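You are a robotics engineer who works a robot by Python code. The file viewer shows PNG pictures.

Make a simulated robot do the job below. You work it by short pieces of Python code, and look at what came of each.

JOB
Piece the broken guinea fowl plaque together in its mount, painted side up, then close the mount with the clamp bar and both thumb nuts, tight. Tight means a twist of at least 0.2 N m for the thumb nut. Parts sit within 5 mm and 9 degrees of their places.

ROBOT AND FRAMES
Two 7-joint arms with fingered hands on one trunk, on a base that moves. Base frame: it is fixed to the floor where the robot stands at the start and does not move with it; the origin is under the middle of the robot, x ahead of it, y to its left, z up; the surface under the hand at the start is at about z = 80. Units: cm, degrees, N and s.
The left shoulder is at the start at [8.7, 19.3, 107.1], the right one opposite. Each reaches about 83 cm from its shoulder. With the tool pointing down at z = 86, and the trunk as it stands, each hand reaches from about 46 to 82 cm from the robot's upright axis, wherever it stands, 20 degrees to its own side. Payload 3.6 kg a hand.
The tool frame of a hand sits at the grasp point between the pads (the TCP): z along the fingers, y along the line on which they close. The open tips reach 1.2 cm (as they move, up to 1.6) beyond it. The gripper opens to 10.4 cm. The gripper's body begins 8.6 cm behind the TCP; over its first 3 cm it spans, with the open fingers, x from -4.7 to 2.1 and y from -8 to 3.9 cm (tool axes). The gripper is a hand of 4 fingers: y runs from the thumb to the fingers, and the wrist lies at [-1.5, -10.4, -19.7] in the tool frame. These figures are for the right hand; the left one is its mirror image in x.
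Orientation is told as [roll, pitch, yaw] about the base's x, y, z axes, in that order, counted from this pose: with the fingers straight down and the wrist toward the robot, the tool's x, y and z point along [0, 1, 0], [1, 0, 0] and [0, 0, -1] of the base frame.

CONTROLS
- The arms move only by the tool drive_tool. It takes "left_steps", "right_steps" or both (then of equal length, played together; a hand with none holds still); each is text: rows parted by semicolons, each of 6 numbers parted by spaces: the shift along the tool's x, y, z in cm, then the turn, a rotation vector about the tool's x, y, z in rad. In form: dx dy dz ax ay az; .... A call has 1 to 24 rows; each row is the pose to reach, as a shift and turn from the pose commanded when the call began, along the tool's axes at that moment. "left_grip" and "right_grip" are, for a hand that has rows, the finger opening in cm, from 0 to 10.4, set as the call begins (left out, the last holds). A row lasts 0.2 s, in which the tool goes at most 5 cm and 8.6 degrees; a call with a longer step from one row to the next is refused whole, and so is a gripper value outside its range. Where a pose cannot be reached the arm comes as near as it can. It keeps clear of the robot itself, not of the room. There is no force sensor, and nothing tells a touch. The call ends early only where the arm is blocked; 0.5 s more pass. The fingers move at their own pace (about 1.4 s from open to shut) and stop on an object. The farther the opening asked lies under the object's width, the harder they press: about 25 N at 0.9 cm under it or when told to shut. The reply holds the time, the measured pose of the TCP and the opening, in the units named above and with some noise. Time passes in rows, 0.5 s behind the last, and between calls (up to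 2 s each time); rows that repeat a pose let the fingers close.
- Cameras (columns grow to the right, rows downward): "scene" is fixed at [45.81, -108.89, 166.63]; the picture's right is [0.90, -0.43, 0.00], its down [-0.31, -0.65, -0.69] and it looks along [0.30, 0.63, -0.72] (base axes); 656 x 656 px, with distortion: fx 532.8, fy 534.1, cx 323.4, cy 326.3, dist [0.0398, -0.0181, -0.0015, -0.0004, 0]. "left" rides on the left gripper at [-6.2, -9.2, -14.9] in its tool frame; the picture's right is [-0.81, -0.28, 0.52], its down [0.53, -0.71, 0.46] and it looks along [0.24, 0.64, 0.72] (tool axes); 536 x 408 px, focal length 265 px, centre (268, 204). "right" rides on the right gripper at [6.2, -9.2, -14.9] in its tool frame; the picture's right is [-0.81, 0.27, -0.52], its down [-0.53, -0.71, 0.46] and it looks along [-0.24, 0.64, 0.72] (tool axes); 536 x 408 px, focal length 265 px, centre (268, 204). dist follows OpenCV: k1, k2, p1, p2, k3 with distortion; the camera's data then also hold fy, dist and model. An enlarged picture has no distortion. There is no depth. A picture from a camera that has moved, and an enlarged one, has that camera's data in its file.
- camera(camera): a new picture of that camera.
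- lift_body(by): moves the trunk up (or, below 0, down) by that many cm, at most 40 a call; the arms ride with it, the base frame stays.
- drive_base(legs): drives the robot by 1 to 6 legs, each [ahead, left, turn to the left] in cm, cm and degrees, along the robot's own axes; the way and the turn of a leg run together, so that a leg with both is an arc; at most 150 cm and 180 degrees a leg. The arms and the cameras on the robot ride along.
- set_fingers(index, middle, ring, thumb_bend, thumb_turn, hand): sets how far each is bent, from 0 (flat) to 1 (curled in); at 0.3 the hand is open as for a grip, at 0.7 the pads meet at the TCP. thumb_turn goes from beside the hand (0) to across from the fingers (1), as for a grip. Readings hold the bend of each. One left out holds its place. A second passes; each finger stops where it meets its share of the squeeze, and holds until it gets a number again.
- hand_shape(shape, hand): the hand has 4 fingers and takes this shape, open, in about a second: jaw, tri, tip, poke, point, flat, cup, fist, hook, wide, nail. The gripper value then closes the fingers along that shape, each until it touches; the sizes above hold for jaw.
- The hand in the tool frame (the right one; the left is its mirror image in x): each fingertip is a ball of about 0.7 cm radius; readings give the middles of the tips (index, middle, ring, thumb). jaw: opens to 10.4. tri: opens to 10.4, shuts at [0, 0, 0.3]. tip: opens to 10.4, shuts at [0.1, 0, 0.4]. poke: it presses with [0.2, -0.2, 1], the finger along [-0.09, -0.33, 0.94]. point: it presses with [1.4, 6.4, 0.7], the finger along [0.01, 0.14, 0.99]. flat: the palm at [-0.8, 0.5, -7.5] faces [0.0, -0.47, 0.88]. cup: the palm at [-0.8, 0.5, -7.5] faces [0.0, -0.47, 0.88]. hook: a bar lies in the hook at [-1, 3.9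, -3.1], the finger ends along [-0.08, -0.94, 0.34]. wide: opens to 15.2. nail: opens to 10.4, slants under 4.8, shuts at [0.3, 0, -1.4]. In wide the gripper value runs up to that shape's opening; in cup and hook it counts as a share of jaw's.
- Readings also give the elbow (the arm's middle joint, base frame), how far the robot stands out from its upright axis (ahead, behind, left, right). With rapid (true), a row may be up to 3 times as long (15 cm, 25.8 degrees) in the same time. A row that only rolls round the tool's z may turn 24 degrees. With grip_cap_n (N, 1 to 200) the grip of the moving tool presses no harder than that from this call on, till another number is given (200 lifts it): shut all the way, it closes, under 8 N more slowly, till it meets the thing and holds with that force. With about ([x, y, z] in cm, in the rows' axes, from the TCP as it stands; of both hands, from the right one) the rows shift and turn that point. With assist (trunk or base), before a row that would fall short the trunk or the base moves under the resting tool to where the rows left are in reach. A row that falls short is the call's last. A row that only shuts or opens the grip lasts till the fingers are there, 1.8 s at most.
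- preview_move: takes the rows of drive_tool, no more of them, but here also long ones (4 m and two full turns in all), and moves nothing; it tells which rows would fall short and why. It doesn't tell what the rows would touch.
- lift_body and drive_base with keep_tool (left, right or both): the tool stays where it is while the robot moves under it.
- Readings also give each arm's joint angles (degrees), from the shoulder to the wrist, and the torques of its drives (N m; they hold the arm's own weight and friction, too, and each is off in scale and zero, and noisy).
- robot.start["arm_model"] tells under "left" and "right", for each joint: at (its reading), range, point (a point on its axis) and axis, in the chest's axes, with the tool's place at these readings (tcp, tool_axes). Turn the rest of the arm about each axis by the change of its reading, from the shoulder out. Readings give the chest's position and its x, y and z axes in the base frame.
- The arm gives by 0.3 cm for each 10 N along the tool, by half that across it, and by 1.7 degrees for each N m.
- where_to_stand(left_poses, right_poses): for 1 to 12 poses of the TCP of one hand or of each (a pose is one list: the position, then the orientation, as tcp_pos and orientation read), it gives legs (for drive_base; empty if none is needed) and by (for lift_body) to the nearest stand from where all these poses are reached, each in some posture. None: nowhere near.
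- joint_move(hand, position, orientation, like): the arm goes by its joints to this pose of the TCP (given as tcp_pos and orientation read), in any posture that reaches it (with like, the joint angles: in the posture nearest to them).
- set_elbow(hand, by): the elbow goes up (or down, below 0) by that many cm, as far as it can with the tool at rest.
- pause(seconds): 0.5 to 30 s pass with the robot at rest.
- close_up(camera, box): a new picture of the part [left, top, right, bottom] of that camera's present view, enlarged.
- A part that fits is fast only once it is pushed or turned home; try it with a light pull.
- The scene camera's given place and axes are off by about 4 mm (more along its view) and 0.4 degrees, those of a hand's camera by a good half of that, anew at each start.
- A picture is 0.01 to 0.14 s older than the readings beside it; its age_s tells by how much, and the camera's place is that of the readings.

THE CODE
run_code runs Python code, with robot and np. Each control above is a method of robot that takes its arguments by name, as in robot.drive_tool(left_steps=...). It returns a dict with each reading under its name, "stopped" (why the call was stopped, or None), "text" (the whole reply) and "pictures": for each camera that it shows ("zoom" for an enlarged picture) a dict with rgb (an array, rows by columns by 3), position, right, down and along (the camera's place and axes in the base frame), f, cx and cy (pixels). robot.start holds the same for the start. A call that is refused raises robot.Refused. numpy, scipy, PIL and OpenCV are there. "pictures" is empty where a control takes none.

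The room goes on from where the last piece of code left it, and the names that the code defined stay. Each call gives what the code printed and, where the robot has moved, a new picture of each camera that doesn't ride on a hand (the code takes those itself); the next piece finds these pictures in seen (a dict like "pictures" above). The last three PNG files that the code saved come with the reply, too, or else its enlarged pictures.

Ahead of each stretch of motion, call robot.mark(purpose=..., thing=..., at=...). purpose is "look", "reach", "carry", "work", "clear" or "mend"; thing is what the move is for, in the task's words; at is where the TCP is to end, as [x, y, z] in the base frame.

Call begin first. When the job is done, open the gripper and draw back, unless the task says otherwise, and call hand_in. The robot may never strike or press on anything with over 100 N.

Request:
begin()

```text
The code runs in /workdir/runs/start0.
time: 0.0
left_tcp_pos: [42.57, 21.33, 104.11]
left_orientation: [0.0, 0.0, 0.0]
left_opening: 10.36
left_shape: jaw
left_bend: [0.3, 0.3, 0.3, 0.3, 0.97]
left_fingertips: [[-0.55, 5.74, 0.29], [0.99, 5.89, 0.43], [2.8, 6.03, -0.07], [-0.04, -5.9, 0.15]]
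left_joint angles: [111.6, 56.9, -33.2, 133.3, 79.1, -115.2, 61.1]
left_joint torques: [10.27, 3.07, 4.14, -1.26, -0.55, 0.45, 0.04]
left_elbow: [27.05, 44.59, 105.6]
right_tcp_pos: [45.17, -17.88, 108.83]
right_orientation: [0.0, 0.0, 0.0]
right_opening: 10.34
right_shape: jaw
right_bend: [0.3, 0.3, 0.3, 0.3, 0.97]
right_fingertips: [[0.59, 5.81, 0.22], [-1.13, 5.92, 0.41], [-2.8, 5.86, 0.02], [0.01, -5.91, 0.14]]
right_joint angles: [20.8, 131.4, 44.6, 123.2, 104.9, -65.9, 61.2]
right_joint torques: [5.61, 6.41, 4.05, -3.93, -0.8, 0.24, 0.06]
right_elbow: [15.96, -41.19, 128.27]
trunk travel left (down, up): [-30.0, 23.6]
robot x, y, heading: [-0.1, 0.2, 0.0]
stands out: [52.8, 28.4, 52.1, 48.8]
chest position: [7.04, -0.09, 108.11]
chest axes: [[0.8266, 0.0, -0.5628], [0.0, 1.0, 0.0], [0.5628, 0.0, 0.8266]]
at 0 s; pictures: scene
```

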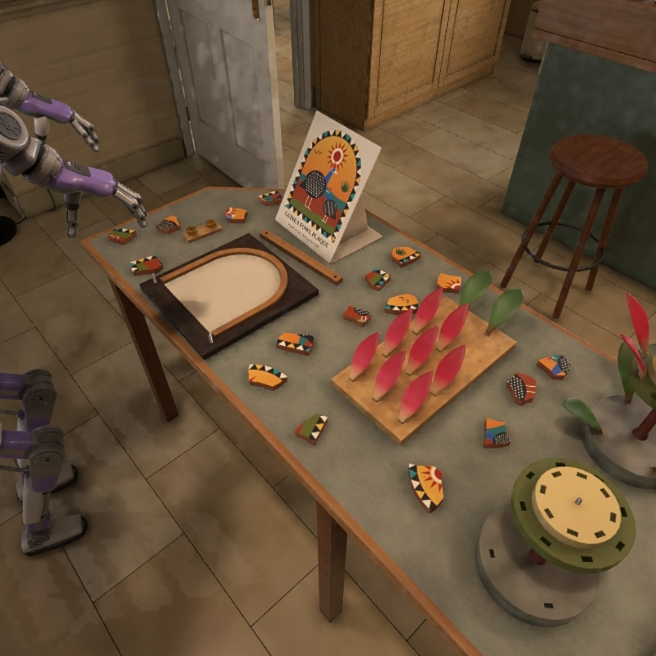

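```python
from PIL import Image
import json, os
print(robot.start.keys())
print(robot.start['arm_model'])
def save(p,name):
    Image.fromarray(p['rgb']).save(name)
r=robot.close_up(camera='scene',box=[90,160,330,400]); z1=r['pictures']['zoom']; save(z1,'z1.png')
print({k:v for k,v in z1.items() if k!='rgb'}, z1['rgb'].shape)
r=robot.close_up(camera='scene',box=[260,100,410,270]); z2=r['pictures']['zoom']; save(z2,'z2.png')
r=robot.close_up(camera='scene',box=[230,220,590,540]); z3=r['pictures']['zoom']; save(z3,'z3.png')
print(r['text'])
```

```text
dict_keys(['stopped', 'text', 'time', 'left_tcp_pos', 'left_orientation', 'left_opening', 'left_shape', 'left_bend', 'left_fingertips', 'left_joint angles', 'left_joint torques', 'left_elbow', 'right_tcp_pos', 'right_orientation', 'right_opening', 'right_shape', 'right_bend', 'right_fingertips', 'right_joint angles', 'right_joint torques', 'right_elbow', 'trunk travel left (down, up)', 'robot x, y, heading', 'stands out', 'chest position', 'chest axes', 'pictures', 'arm_model'])
{'left': {'at': [111.62, 56.93, -33.2, 133.31, 79.15, -115.17, 61.09], 'range': [[-66.0, 170.0], [-23.0, 147.0], [-147.0, 147.0], [2.0, 144.0], [-164.0, 164.0], [-115.0, 115.0], [-172.0, 172.0]], 'point': [[2.0, 12.46, 0.0], [2.0, 19.26, 0.0], [6.75, 27.1, 1.88], [18.17, 44.54, 9.03], [17.07, 38.42, 16.43], [11.95, 22.9, 27.23], [17.15, 22.9, 25.46]], 'axis': [[0.0, -1.0, 0.0], [-0.3684, 0.0, 0.9297], [-0.5072, -0.838, -0.201], [0.8536, -0.4565, -0.2508], [0.2618, 0.7922, -0.5512], [-0.2815, -0.4836, -0.8288], [-0.9468, -0.0001, 0.3217]], 'slides': [False, False, False, False, False, False, False], 'tcp': [31.68, 21.4, 16.8], 'tool_axes': [[-0.0002, 1.0, -0.0002], [0.8268, 0.0002, 0.5626], [0.5626, 0.0, -0.8268]]}, 'right': {'at': [20.78, 131.38, 44.61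, 123.17, 104.92, -65.88, 61.17], 'range': [[-66.0, 170.0], [-23.0, 147.0], [-147.0, 147.0], [2.0, 144.0], [-164.0, 164.0], [-115.0, 115.0], [-172.0, 172.0]], 'point': [[2.0, -12.46, 0.0], [2.0, -19.26, 0.0], [-0.19, -26.28, 5.78], [-3.92, -41.32, 21.46], [1.14, -35.05, 26.79], [11.5, -19.4, 32.38], [16.71, -19.4, 30.61]], 'axis': [[0.0, -1.0, 0.0], [-0.9349, 0.0, -0.3548], [-0.2345, -0.7504, 0.618], [-0.8461, 0.4706, 0.2503], [0.529, 0.7991, 0.2857], [0.2811, -0.4827, 0.8294], [0.947, -0.0006, -0.3213]], 'slides': [False, False, False, False, False, False, False], 'tcp': [31.24, -17.91, 21.96], 'tool_axes': [[0.0008, 1.0, 0.0003], [0.8265, -0.0008, 0.5629], [0.5629, -0.0002, -0.8265]]}}
{'position': array([  45.81, -108.89,  166.63]), 'right': array([ 0.9006, -0.4346,  0.    ]), 'down': array([-0.3128, -0.6483, -0.6941]), 'along': array([ 0.3016,  0.6251, -0.7199]), 'f': 1464.9, 'cx': 637.3, 'cy': 453.8, 'age_s': 0.039} (656, 656, 3)
1.83 times; it has an f, cx and cy of its own
at 0 s; pictures: z1.png, z2.png, z3.png
```

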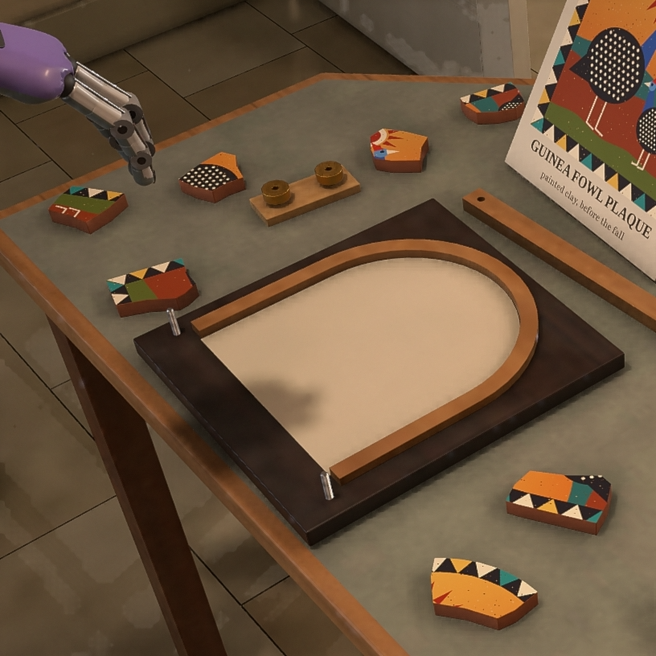

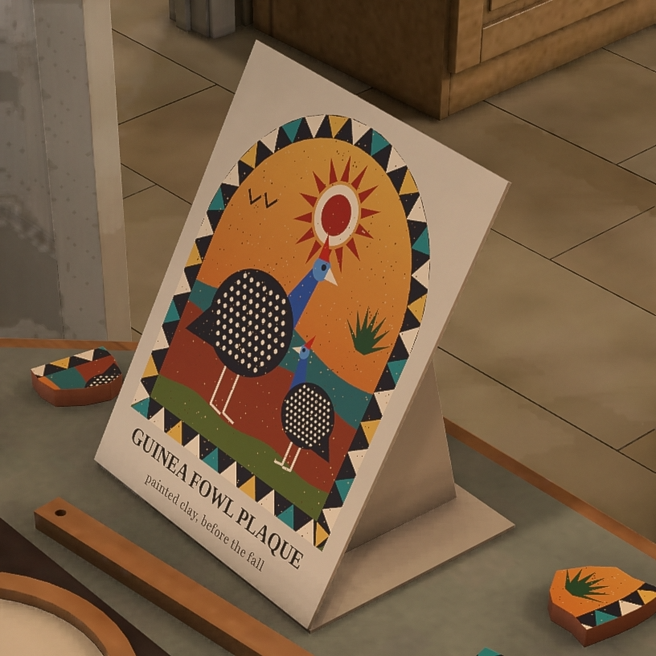

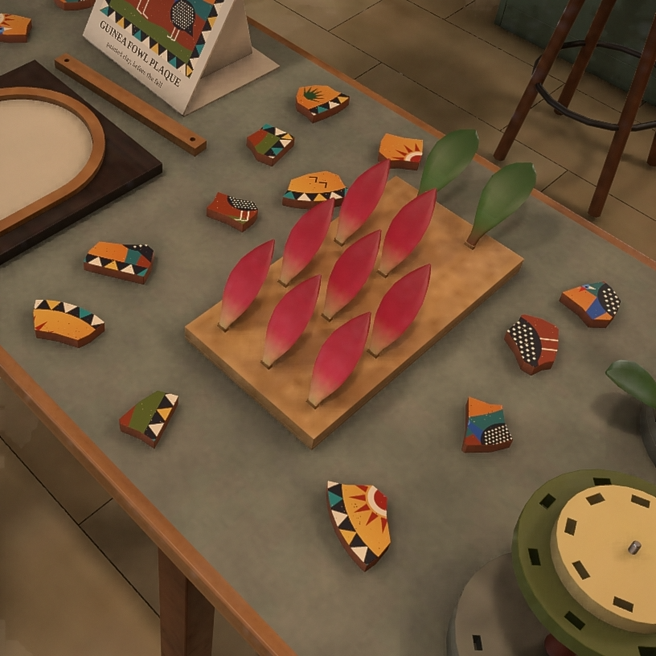

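```python
import cv2
S0=robot.start['pictures']['scene']
print({k:v for k,v in S0.items() if k!='rgb'})
L0=robot.camera(camera='left')['pictures']['left']; save(L0,'l0.png')
R0=robot.camera(camera='right')['pictures']['right']; save(R0,'r0.png')
print({k:v for k,v in L0.items() if k!='rgb'})
print({k:v for k,v in R0.items() if k!='rgb'})
```

```text
{'position': array([  45.81, -108.89,  166.63]), 'right': array([ 0.9006, -0.4346,  0.    ]), 'down': array([-0.3128, -0.6483, -0.6941]), 'along': array([ 0.3016,  0.6251, -0.7199]), 'f': 532.8, 'cx': 323.4, 'cy': 326.3, 'fy': 534.1, 'dist': array([ 0.0398, -0.0181, -0.0015, -0.0004,  0.    ]), 'model': 'radial', 'age_s': 0.039}
{'position': array([ 33.63,  15.35, 119.22]), 'right': array([-0.2767, -0.8098, -0.5173]), 'down': array([-0.7125,  0.5341, -0.455 ]), 'along': array([ 0.6448,  0.2427, -0.7248]), 'f': 265.4, 'cx': 268.0, 'cy': 204.0, 'age_s': 0.025}
{'position': array([ 36.03, -11.65, 123.68]), 'right': array([ 0.2738, -0.8108,  0.5173]), 'down': array([-0.7138, -0.5318, -0.4558]), 'along': array([ 0.6446, -0.2445, -0.7244]), 'f': 265.4, 'cx': 268.0, 'cy': 204.0, 'age_s': 0.04}
at 0 s; pictures: l0.png, r0.png
```

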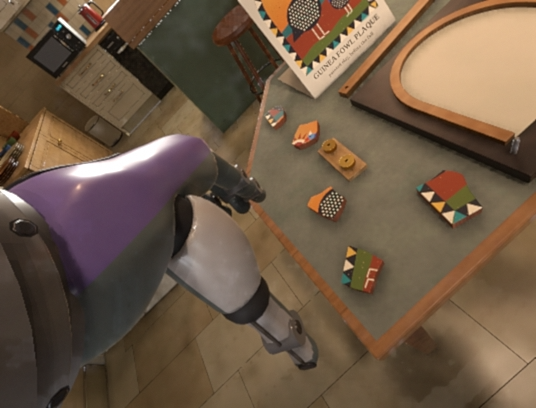

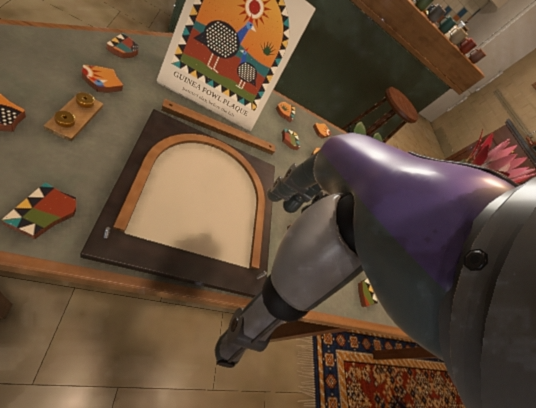

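```python
open('helpers.py','w').write('''
import numpy as np, cv2
from PIL import Image
def camR(p): return np.array([p['right'],p['down'],p['along']],float)
def proj(p,X):
    X=np.asarray(X,float); q=(X-p['position'])@camR(p).T
    x=q[...,0]/q[...,2]; y=q[...,1]/q[...,2]
    if 'dist' in p:
        k1,k2,p1,p2,k3=p['dist']; r2=x*x+y*y; s=1+k1*r2+k2*r2*r2+k3*r2**3
        x,y=x*s+2*p1*x*y+p2*(r2+2*x*x), y*s+p1*(r2+2*y*y)+2*p2*x*y
    return np.stack([p['cx']+p['f']*x,p['cy']+p.get('fy',p['f'])*y],-1)
def ray(p,uv):
    uv=np.asarray(uv,float)
    x=(uv[...,0]-p['cx'])/p['f']; y=(uv[...,1]-p['cy'])/p.get('fy',p['f'])
    if 'dist' in p:
        k1,k2,p1,p2,k3=p['dist']; x0,y0=x.copy(),y.copy()
        for i in range(10):
            r2=x*x+y*y; s=1+k1*r2+k2*r2*r2+k3*r2**3
            x,y=(x0-2*p1*x*y-p2*(r2+2*x*x))/s,(y0-p1*(r2+2*y*y)-2*p2*x*y)/s
    d=np.stack([x,y,np.ones_like(x)],-1)@np.linalg.inv(camR(p)).T
    return d/np.linalg.norm(d,axis=-1,keepdims=True)
def back(p,uv,z):
    d=ray(p,uv); t=(z-p['position'][2])/d[...,2]
    return p['position']+d*t[...,None]
def tri(obs):
    A=np.zeros((3,3)); b=np.zeros(3)
    for p,uv in obs:
        d=ray(p,uv); M=np.eye(3)-np.outer(d,d); A+=M; b+=M@p['position']
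    X=np.linalg.solve(A,b)
    return X,[float(np.linalg.norm(np.cross(X-p['position'],ray(p,uv)))) for p,uv in obs]
def ortho(p,xr,yr,z,s,interp=cv2.INTER_CUBIC):
    # picture: up = +x, left = +y ; s px per cm
    H=int(round((xr[1]-xr[0])*s)); W=int(round((yr[1]-yr[0])*s))
    v,u=np.mgrid[0:H,0:W]
    X=np.stack([xr[1]-(v+.5)/s,yr[1]-(u+.5)/s,np.full(u.shape,z,float)],-1)
    uv=(proj(p,X)-0.5).astype(np.float32)
    return cv2.remap(p['rgb'],uv[...,0],uv[...,1],interp)
def grid(im,xr,yr,s,step=5,col=(255,255,255)):
    im=im.copy(); ov=im.copy()
    for x in np.arange(np.ceil(xr[0]/step)*step,xr[1],step):
        v=int(round((xr[1]-x)*s)); cv2.line(ov,(0,v),(im.shape[1],v),col,1); cv2.putText(im,'%g'%x,(2,v-2),0,0.4,(0,255,255),1); cv2.putText(ov,'%g'%x,(2,v-2),0,0.4,(0,255,255),1)
    for y in np.arange(np.ceil(yr[0]/step)*step,yr[1],step):
        u=int(round((yr[1]-y)*s)); cv2.line(ov,(u,0),(u,im.shape[0]),col,1); cv2.putText(im,'%g'%y,(u+2,12),0,0.4,(0,255,255),1); cv2.putText(ov,'%g'%y,(u+2,12),0,0.4,(0,255,255),1)
    return cv2.addWeighted(im,0.7,ov,0.3,0)
def sv(im,name): Image.fromarray(im).save(name)
''')
exec(open('helpers.py').read())
def zoom(cam,box):
    return robot.close_up(camera=cam,box=[int(round(b)) for b in box])['pictures']['zoom']
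zs=zoom('scene',[130,200,240,310]); save(zs,'a.png')
zl=zoom('left',[300,60,536,240]); save(zl,'b.png')
zr=zoom('right',[0,70,230,290]); save(zr,'c.png')
for z in (zs,zl,zr): print(z['rgb'].shape,z['f'],z['cx'],z['cy'])
```

```text
(656, 656, 3) 3195.5 1153.6 752.5
(408, 536, 3) 601.5 -71.5 326.4
(408, 536, 3) 492.1 497.0 248.5
at 0 s; pictures: a.png, b.png, c.png
```

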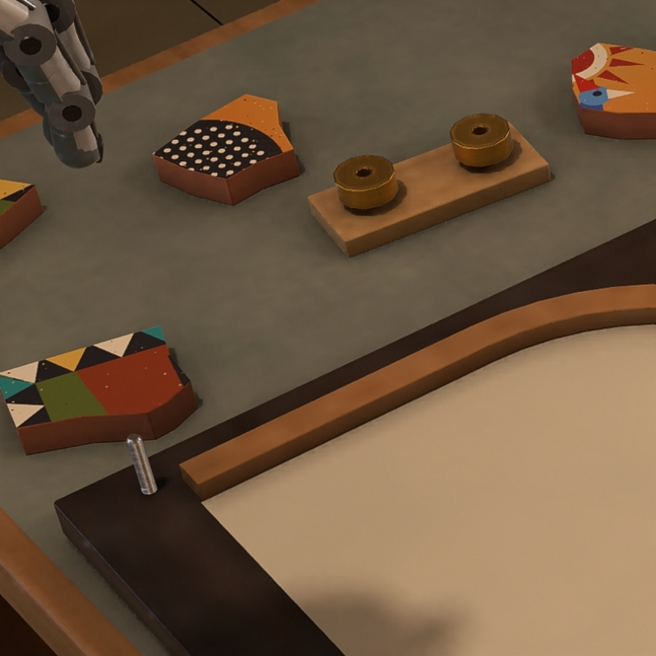

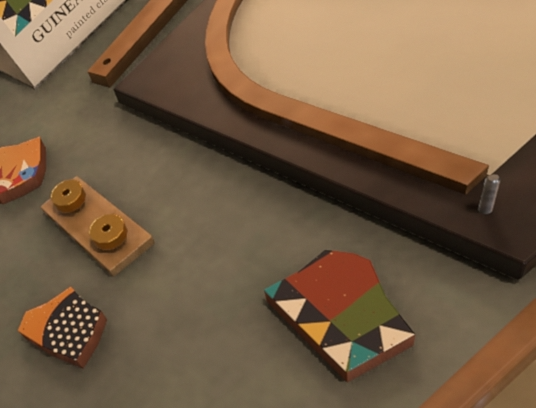

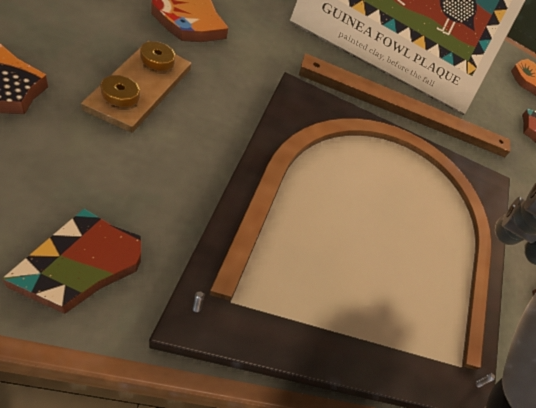

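```python
for n,o in {'nutA':[(zs,(363,172)),(zl,(107,229)),(zr,(120,87))],
 'nutB':[(zs,(480,130)),(zl,(67,192)),(zr,(157,53))],
 'studtopL':[(zs,(134,437)),(zl,(493,177)),(zr,(198,294))],
 'studbaseL':[(zs,(149,490)),(zl,(486,210)),(zr,(198,310))],
 'base corner':[(zs,(55,502)),(zl,(522,263)),(zr,(150,341))],
 'shard teal tip':[(zs,(161,326)),(zl,(265,291)),(zr,(86,210))],
 'barhole':[(zl,(107,62)),(zr,(317,65))],
 'rim end top outer':[(zs,(180,466)),(zl,(466,186)),(zr,(211,292))],
 }.items():
    X,e=tri(o); print(n,X.round(2),np.round(e,2))
    if len(o)==3: print('   L-R',tri(o[1:])[0].round(2),np.round(tri(o[1:])[1],2))
```

```text
nutA [64.77 11.68 82.36] [0.29 0.19 0.29]
   L-R [64.21 11.54 82.86] [0.04 0.04]
nutB [70.37 12.43 82.36] [0.33 0.21 0.39]
   L-R [69.6  12.25 82.97] [0.13 0.13]
studtopL [51.19 -4.75 84.81] [0.31 0.25 0.42]
   L-R [50.73 -4.59 85.54] [0.14 0.14]
studbaseL [51.15 -4.86 82.01] [0.31 0.15 0.33]
   L-R [50.82 -4.78 82.45] [0.14 0.14]
base corner [47.63 -3.73 81.9 ] [0.29 0.16 0.35]
   L-R [47.33 -3.64 82.42] [0.15 0.15]
shard teal tip [54.14  6.2  81.29] [0.33 0.16 0.28]
   L-R [53.78  6.15 81.67] [0.06 0.06]
barhole [81.88  2.51 81.74] [0.09 0.09]
rim end top outer [52.58 -4.88 82.78] [0.28 0.16 0.34]
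   L-R [52.22 -4.79 83.26] [0.15 0.15]
at 0 s; pictures: none, as the robot has not moved
```

```python
tiles=[]
for v in range(90,600,90):
    for u in range(60,620,90):
        if u+109<=656 and v+109<=656:
            tiles.append(zoom('scene',[u,v,u+109,v+109]))
print(len(tiles))
def mosaic(tiles,xr,yr,z,s):
    H=int(round((xr[1]-xr[0])*s)); W=int(round((yr[1]-yr[0])*s))
    v,u=np.mgrid[0:H,0:W]
    X=np.stack([xr[1]-(v+.5)/s,yr[1]-(u+.5)/s,np.full(u.shape,z,float)],-1)
    return mosaicX(tiles,X)
def mosaicX(tiles,X):
    out=np.zeros(X.shape[:2]+(3,),np.uint8); best=np.full(X.shape[:2],0.)
    for p in tiles:
        uv=(proj(p,X)-.5).astype(np.float32); h,w=p['rgb'].shape[:2]
        m=np.minimum(np.minimum(uv[...,0],w-1-uv[...,0]),np.minimum(uv[...,1],h-1-uv[...,1]))
        k=m>best
        if k.any():
            im=cv2.remap(p['rgb'],uv[...,0],uv[...,1],cv2.INTER_CUBIC); out[k]=im[k]; best[k]=m[k]
    return out
xr=(40,105); yr=(-95,35)
im=mosaic(tiles,xr,yr,81.3,12); sv(grid(im,xr,yr,12),'a.png')
```

```text
36
at 0 s; pictures: a.png
```

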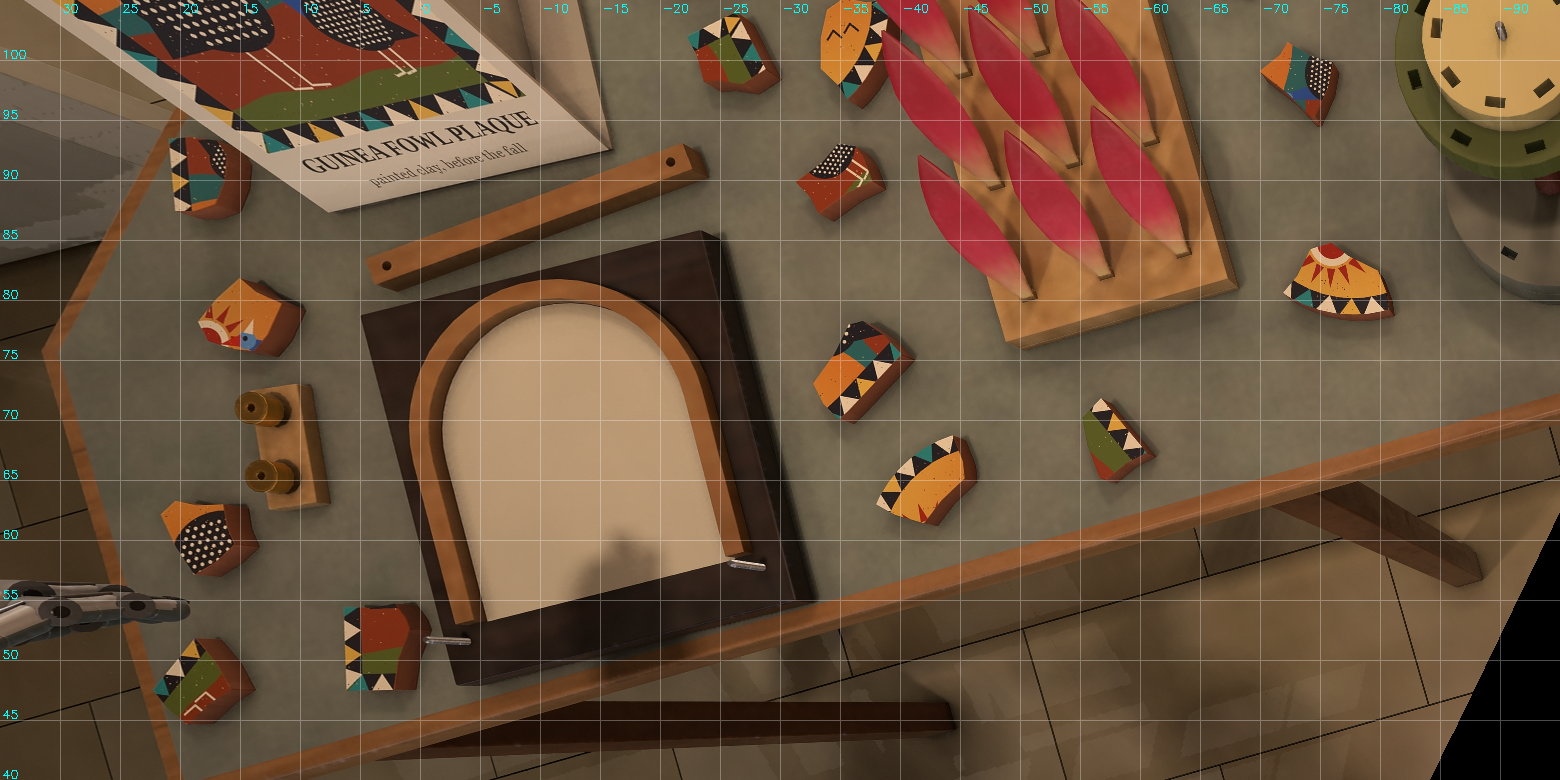

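```python
xr=(35,145); yr=(-115,35)
im=mosaic(tiles,xr,yr,81.3,9); sv(grid(im,xr,yr,9,10),'a.png')
```

```text
at 0 s; pictures: a.png
```

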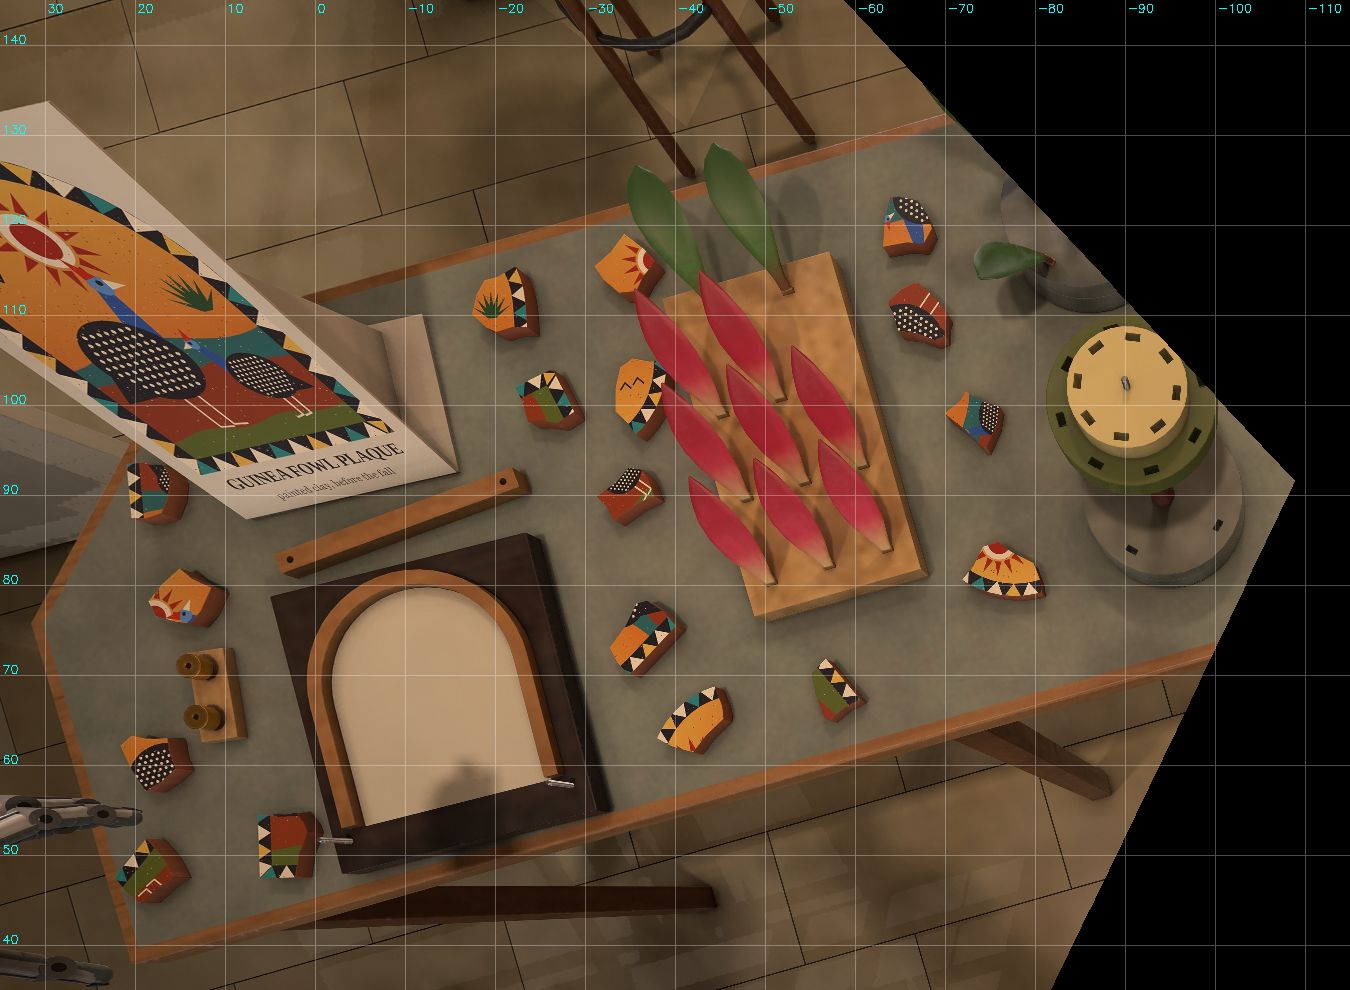

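```python
from scipy.optimize import least_squares
cs=np.array([[95,461],[308,628],[511,182],[255,40]],float)
def cardpts(p):
    o=np.array([p[0],p[1],80.1]); a=p[2]; t=p[3]; w,h=p[4],p[5]
    ex=np.array([np.sin(a),-np.cos(a),0]); n=np.array([np.cos(a),np.sin(a),0]); ey=np.cos(t)*np.array([0,0,1])+np.sin(t)*n
    return o,ex,ey,np.array([o,o+w*ex,o+w*ex+h*ey,o+h*ey])
s=least_squares(lambda p:(proj(z2,cardpts(p)[3])-cs).ravel(),[87,6,.25,.3,23,32]); print(s.x,s.fun)
o,ex,ey,_=cardpts(s.x); w,h=s.x[4:]
sc=30
v,u=np.mgrid[0:int(h*sc),0:int(w*sc)]
X=o+((u+.5)/sc)[...,None]*ex+(h-(v+.5)/sc)[...,None]*ey
ct=[zoom('scene',[u0,v0,u0+109,v0+109]) for u0,v0 in [(272,105),(272,160),(285,130)]]
card=mosaicX(ct,X); sv(card,'card.png'); print(card.shape)
```

```text
[87.82215466  9.17529689  0.22828964  0.52074107 24.23720024 30.28476997] [-1.01149116 -0.73162706  1.078697    0.8069451  -1.09016354 -0.62524554
  1.048848    0.55115575]
(908, 727, 3)
at 0 s; pictures: card.png
```

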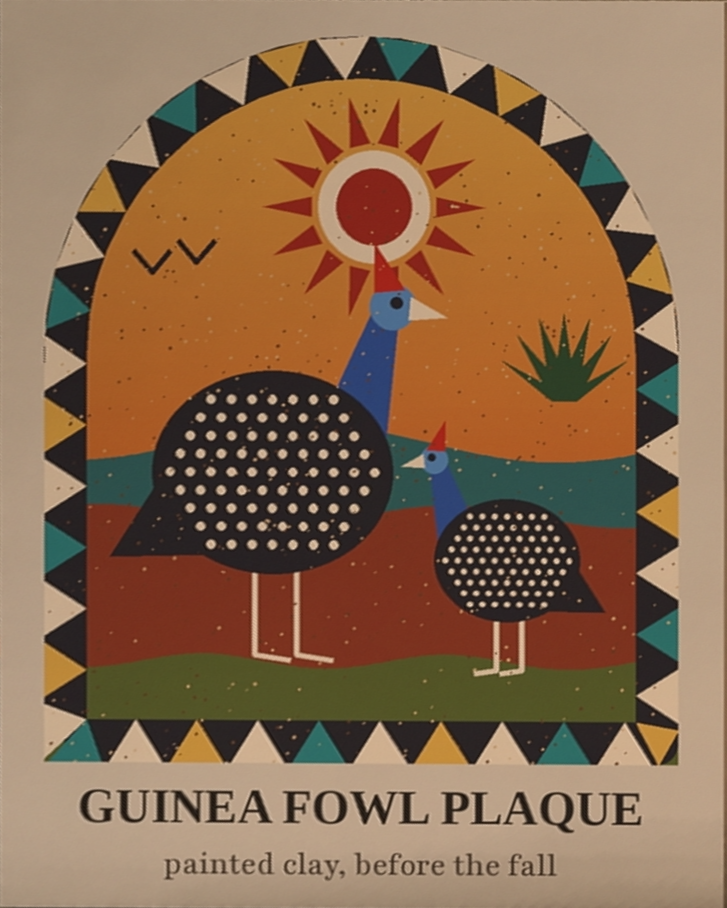

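```python
P0={1:(48,19),2:(60.3,18.3),3:(78.5,15.5),4:(90.5,18.5),5:(51,3.8),6:(74,-36),7:(65,-41.5),8:(90,-34.5),9:(100.5,-25.5),10:(111.5,-20.7),11:(101.5,-36),12:(115.5,-34.5),13:(68.5,-57.5),14:(81.5,-76.3),15:(98.5,-73),16:(110.5,-66.8),17:(120.3,-65.5)}
ZS={}
for k,(x,y) in P0.items():
    uv=proj(S0,[x,y,81.3]); ZS[k]=zoom('scene',[uv[0]-40,uv[1]-40,uv[0]+40,uv[1]+40])
def sheet(ims,nc,labels=None):
    h,w=ims[0].shape[:2]; nr=-(-len(ims)//nc); out=np.zeros((nr*h,nc*w,3),np.uint8)
    for i,im in enumerate(ims):
        im=im.copy()
        if labels: cv2.putText(im,str(labels[i]),(4,22),0,0.8,(0,255,255),2)
        out[i//nc*h:(i//nc+1)*h,i%nc*w:(i%nc+1)*w]=im
    return out
ims=[ortho(ZS[k],(x-5.5,x+5.5),(y-5.5,y+5.5),81.3,30) for k,(x,y) in P0.items()]
sv(sheet(ims[:9],3,list(P0)[:9]),'a.png'); sv(sheet(ims[9:],3,list(P0)[9:]),'b.png')
```

```text
at 0 s; pictures: a.png, b.png
```

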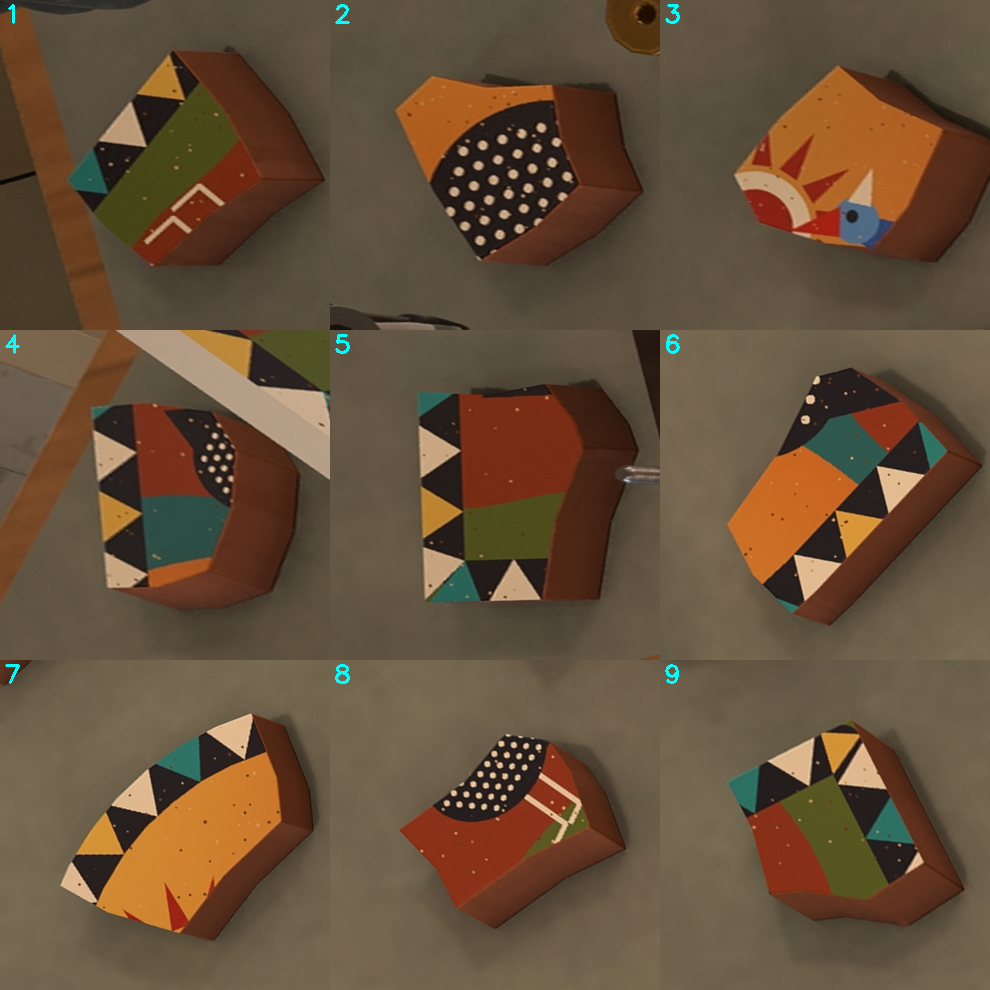

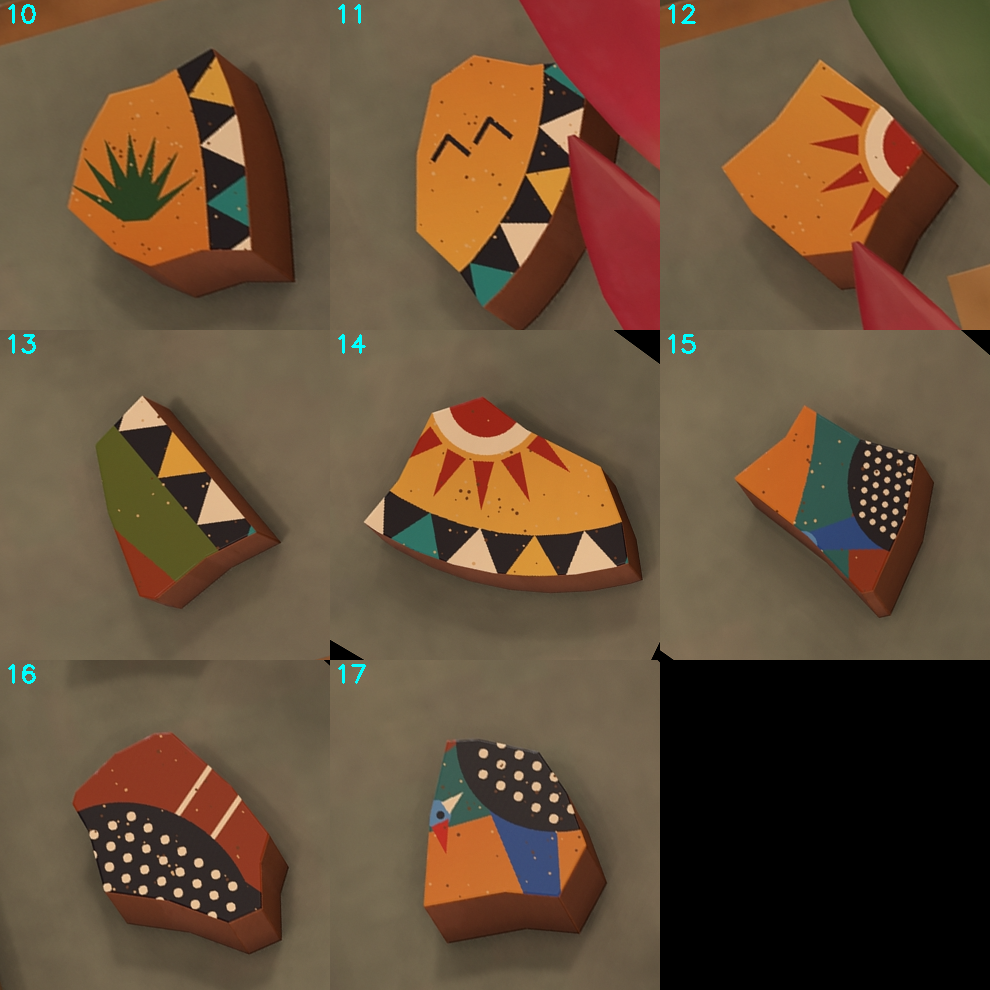

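```python
SC=60
OR={k:ortho(ZS[k],(x-5,x+5),(y-5,y+5),81.3,SC) for k,(x,y) in P0.items()}
def tick(im):
    im=im.copy(); ov=im.copy()
    for t in range(0,im.shape[0],100):
        cv2.line(ov,(t,0),(t,im.shape[0]),(255,255,255),1); cv2.line(ov,(0,t),(im.shape[1],t),(255,255,255),1)
    return cv2.addWeighted(im,.85,ov,.15,0)
def bright(im,g=1.35): return np.clip(im.astype(float)*g,0,255).astype(np.uint8)
ks=list(P0)
for n,nm in enumerate('abc'):
    kk=ks[n*6:n*6+6]; sv(sheet([bright(OR[k]) for k in kk[:6]],3,kk),nm+'.png')
```

```text
at 0 s; pictures: a.png, b.png, c.png
```

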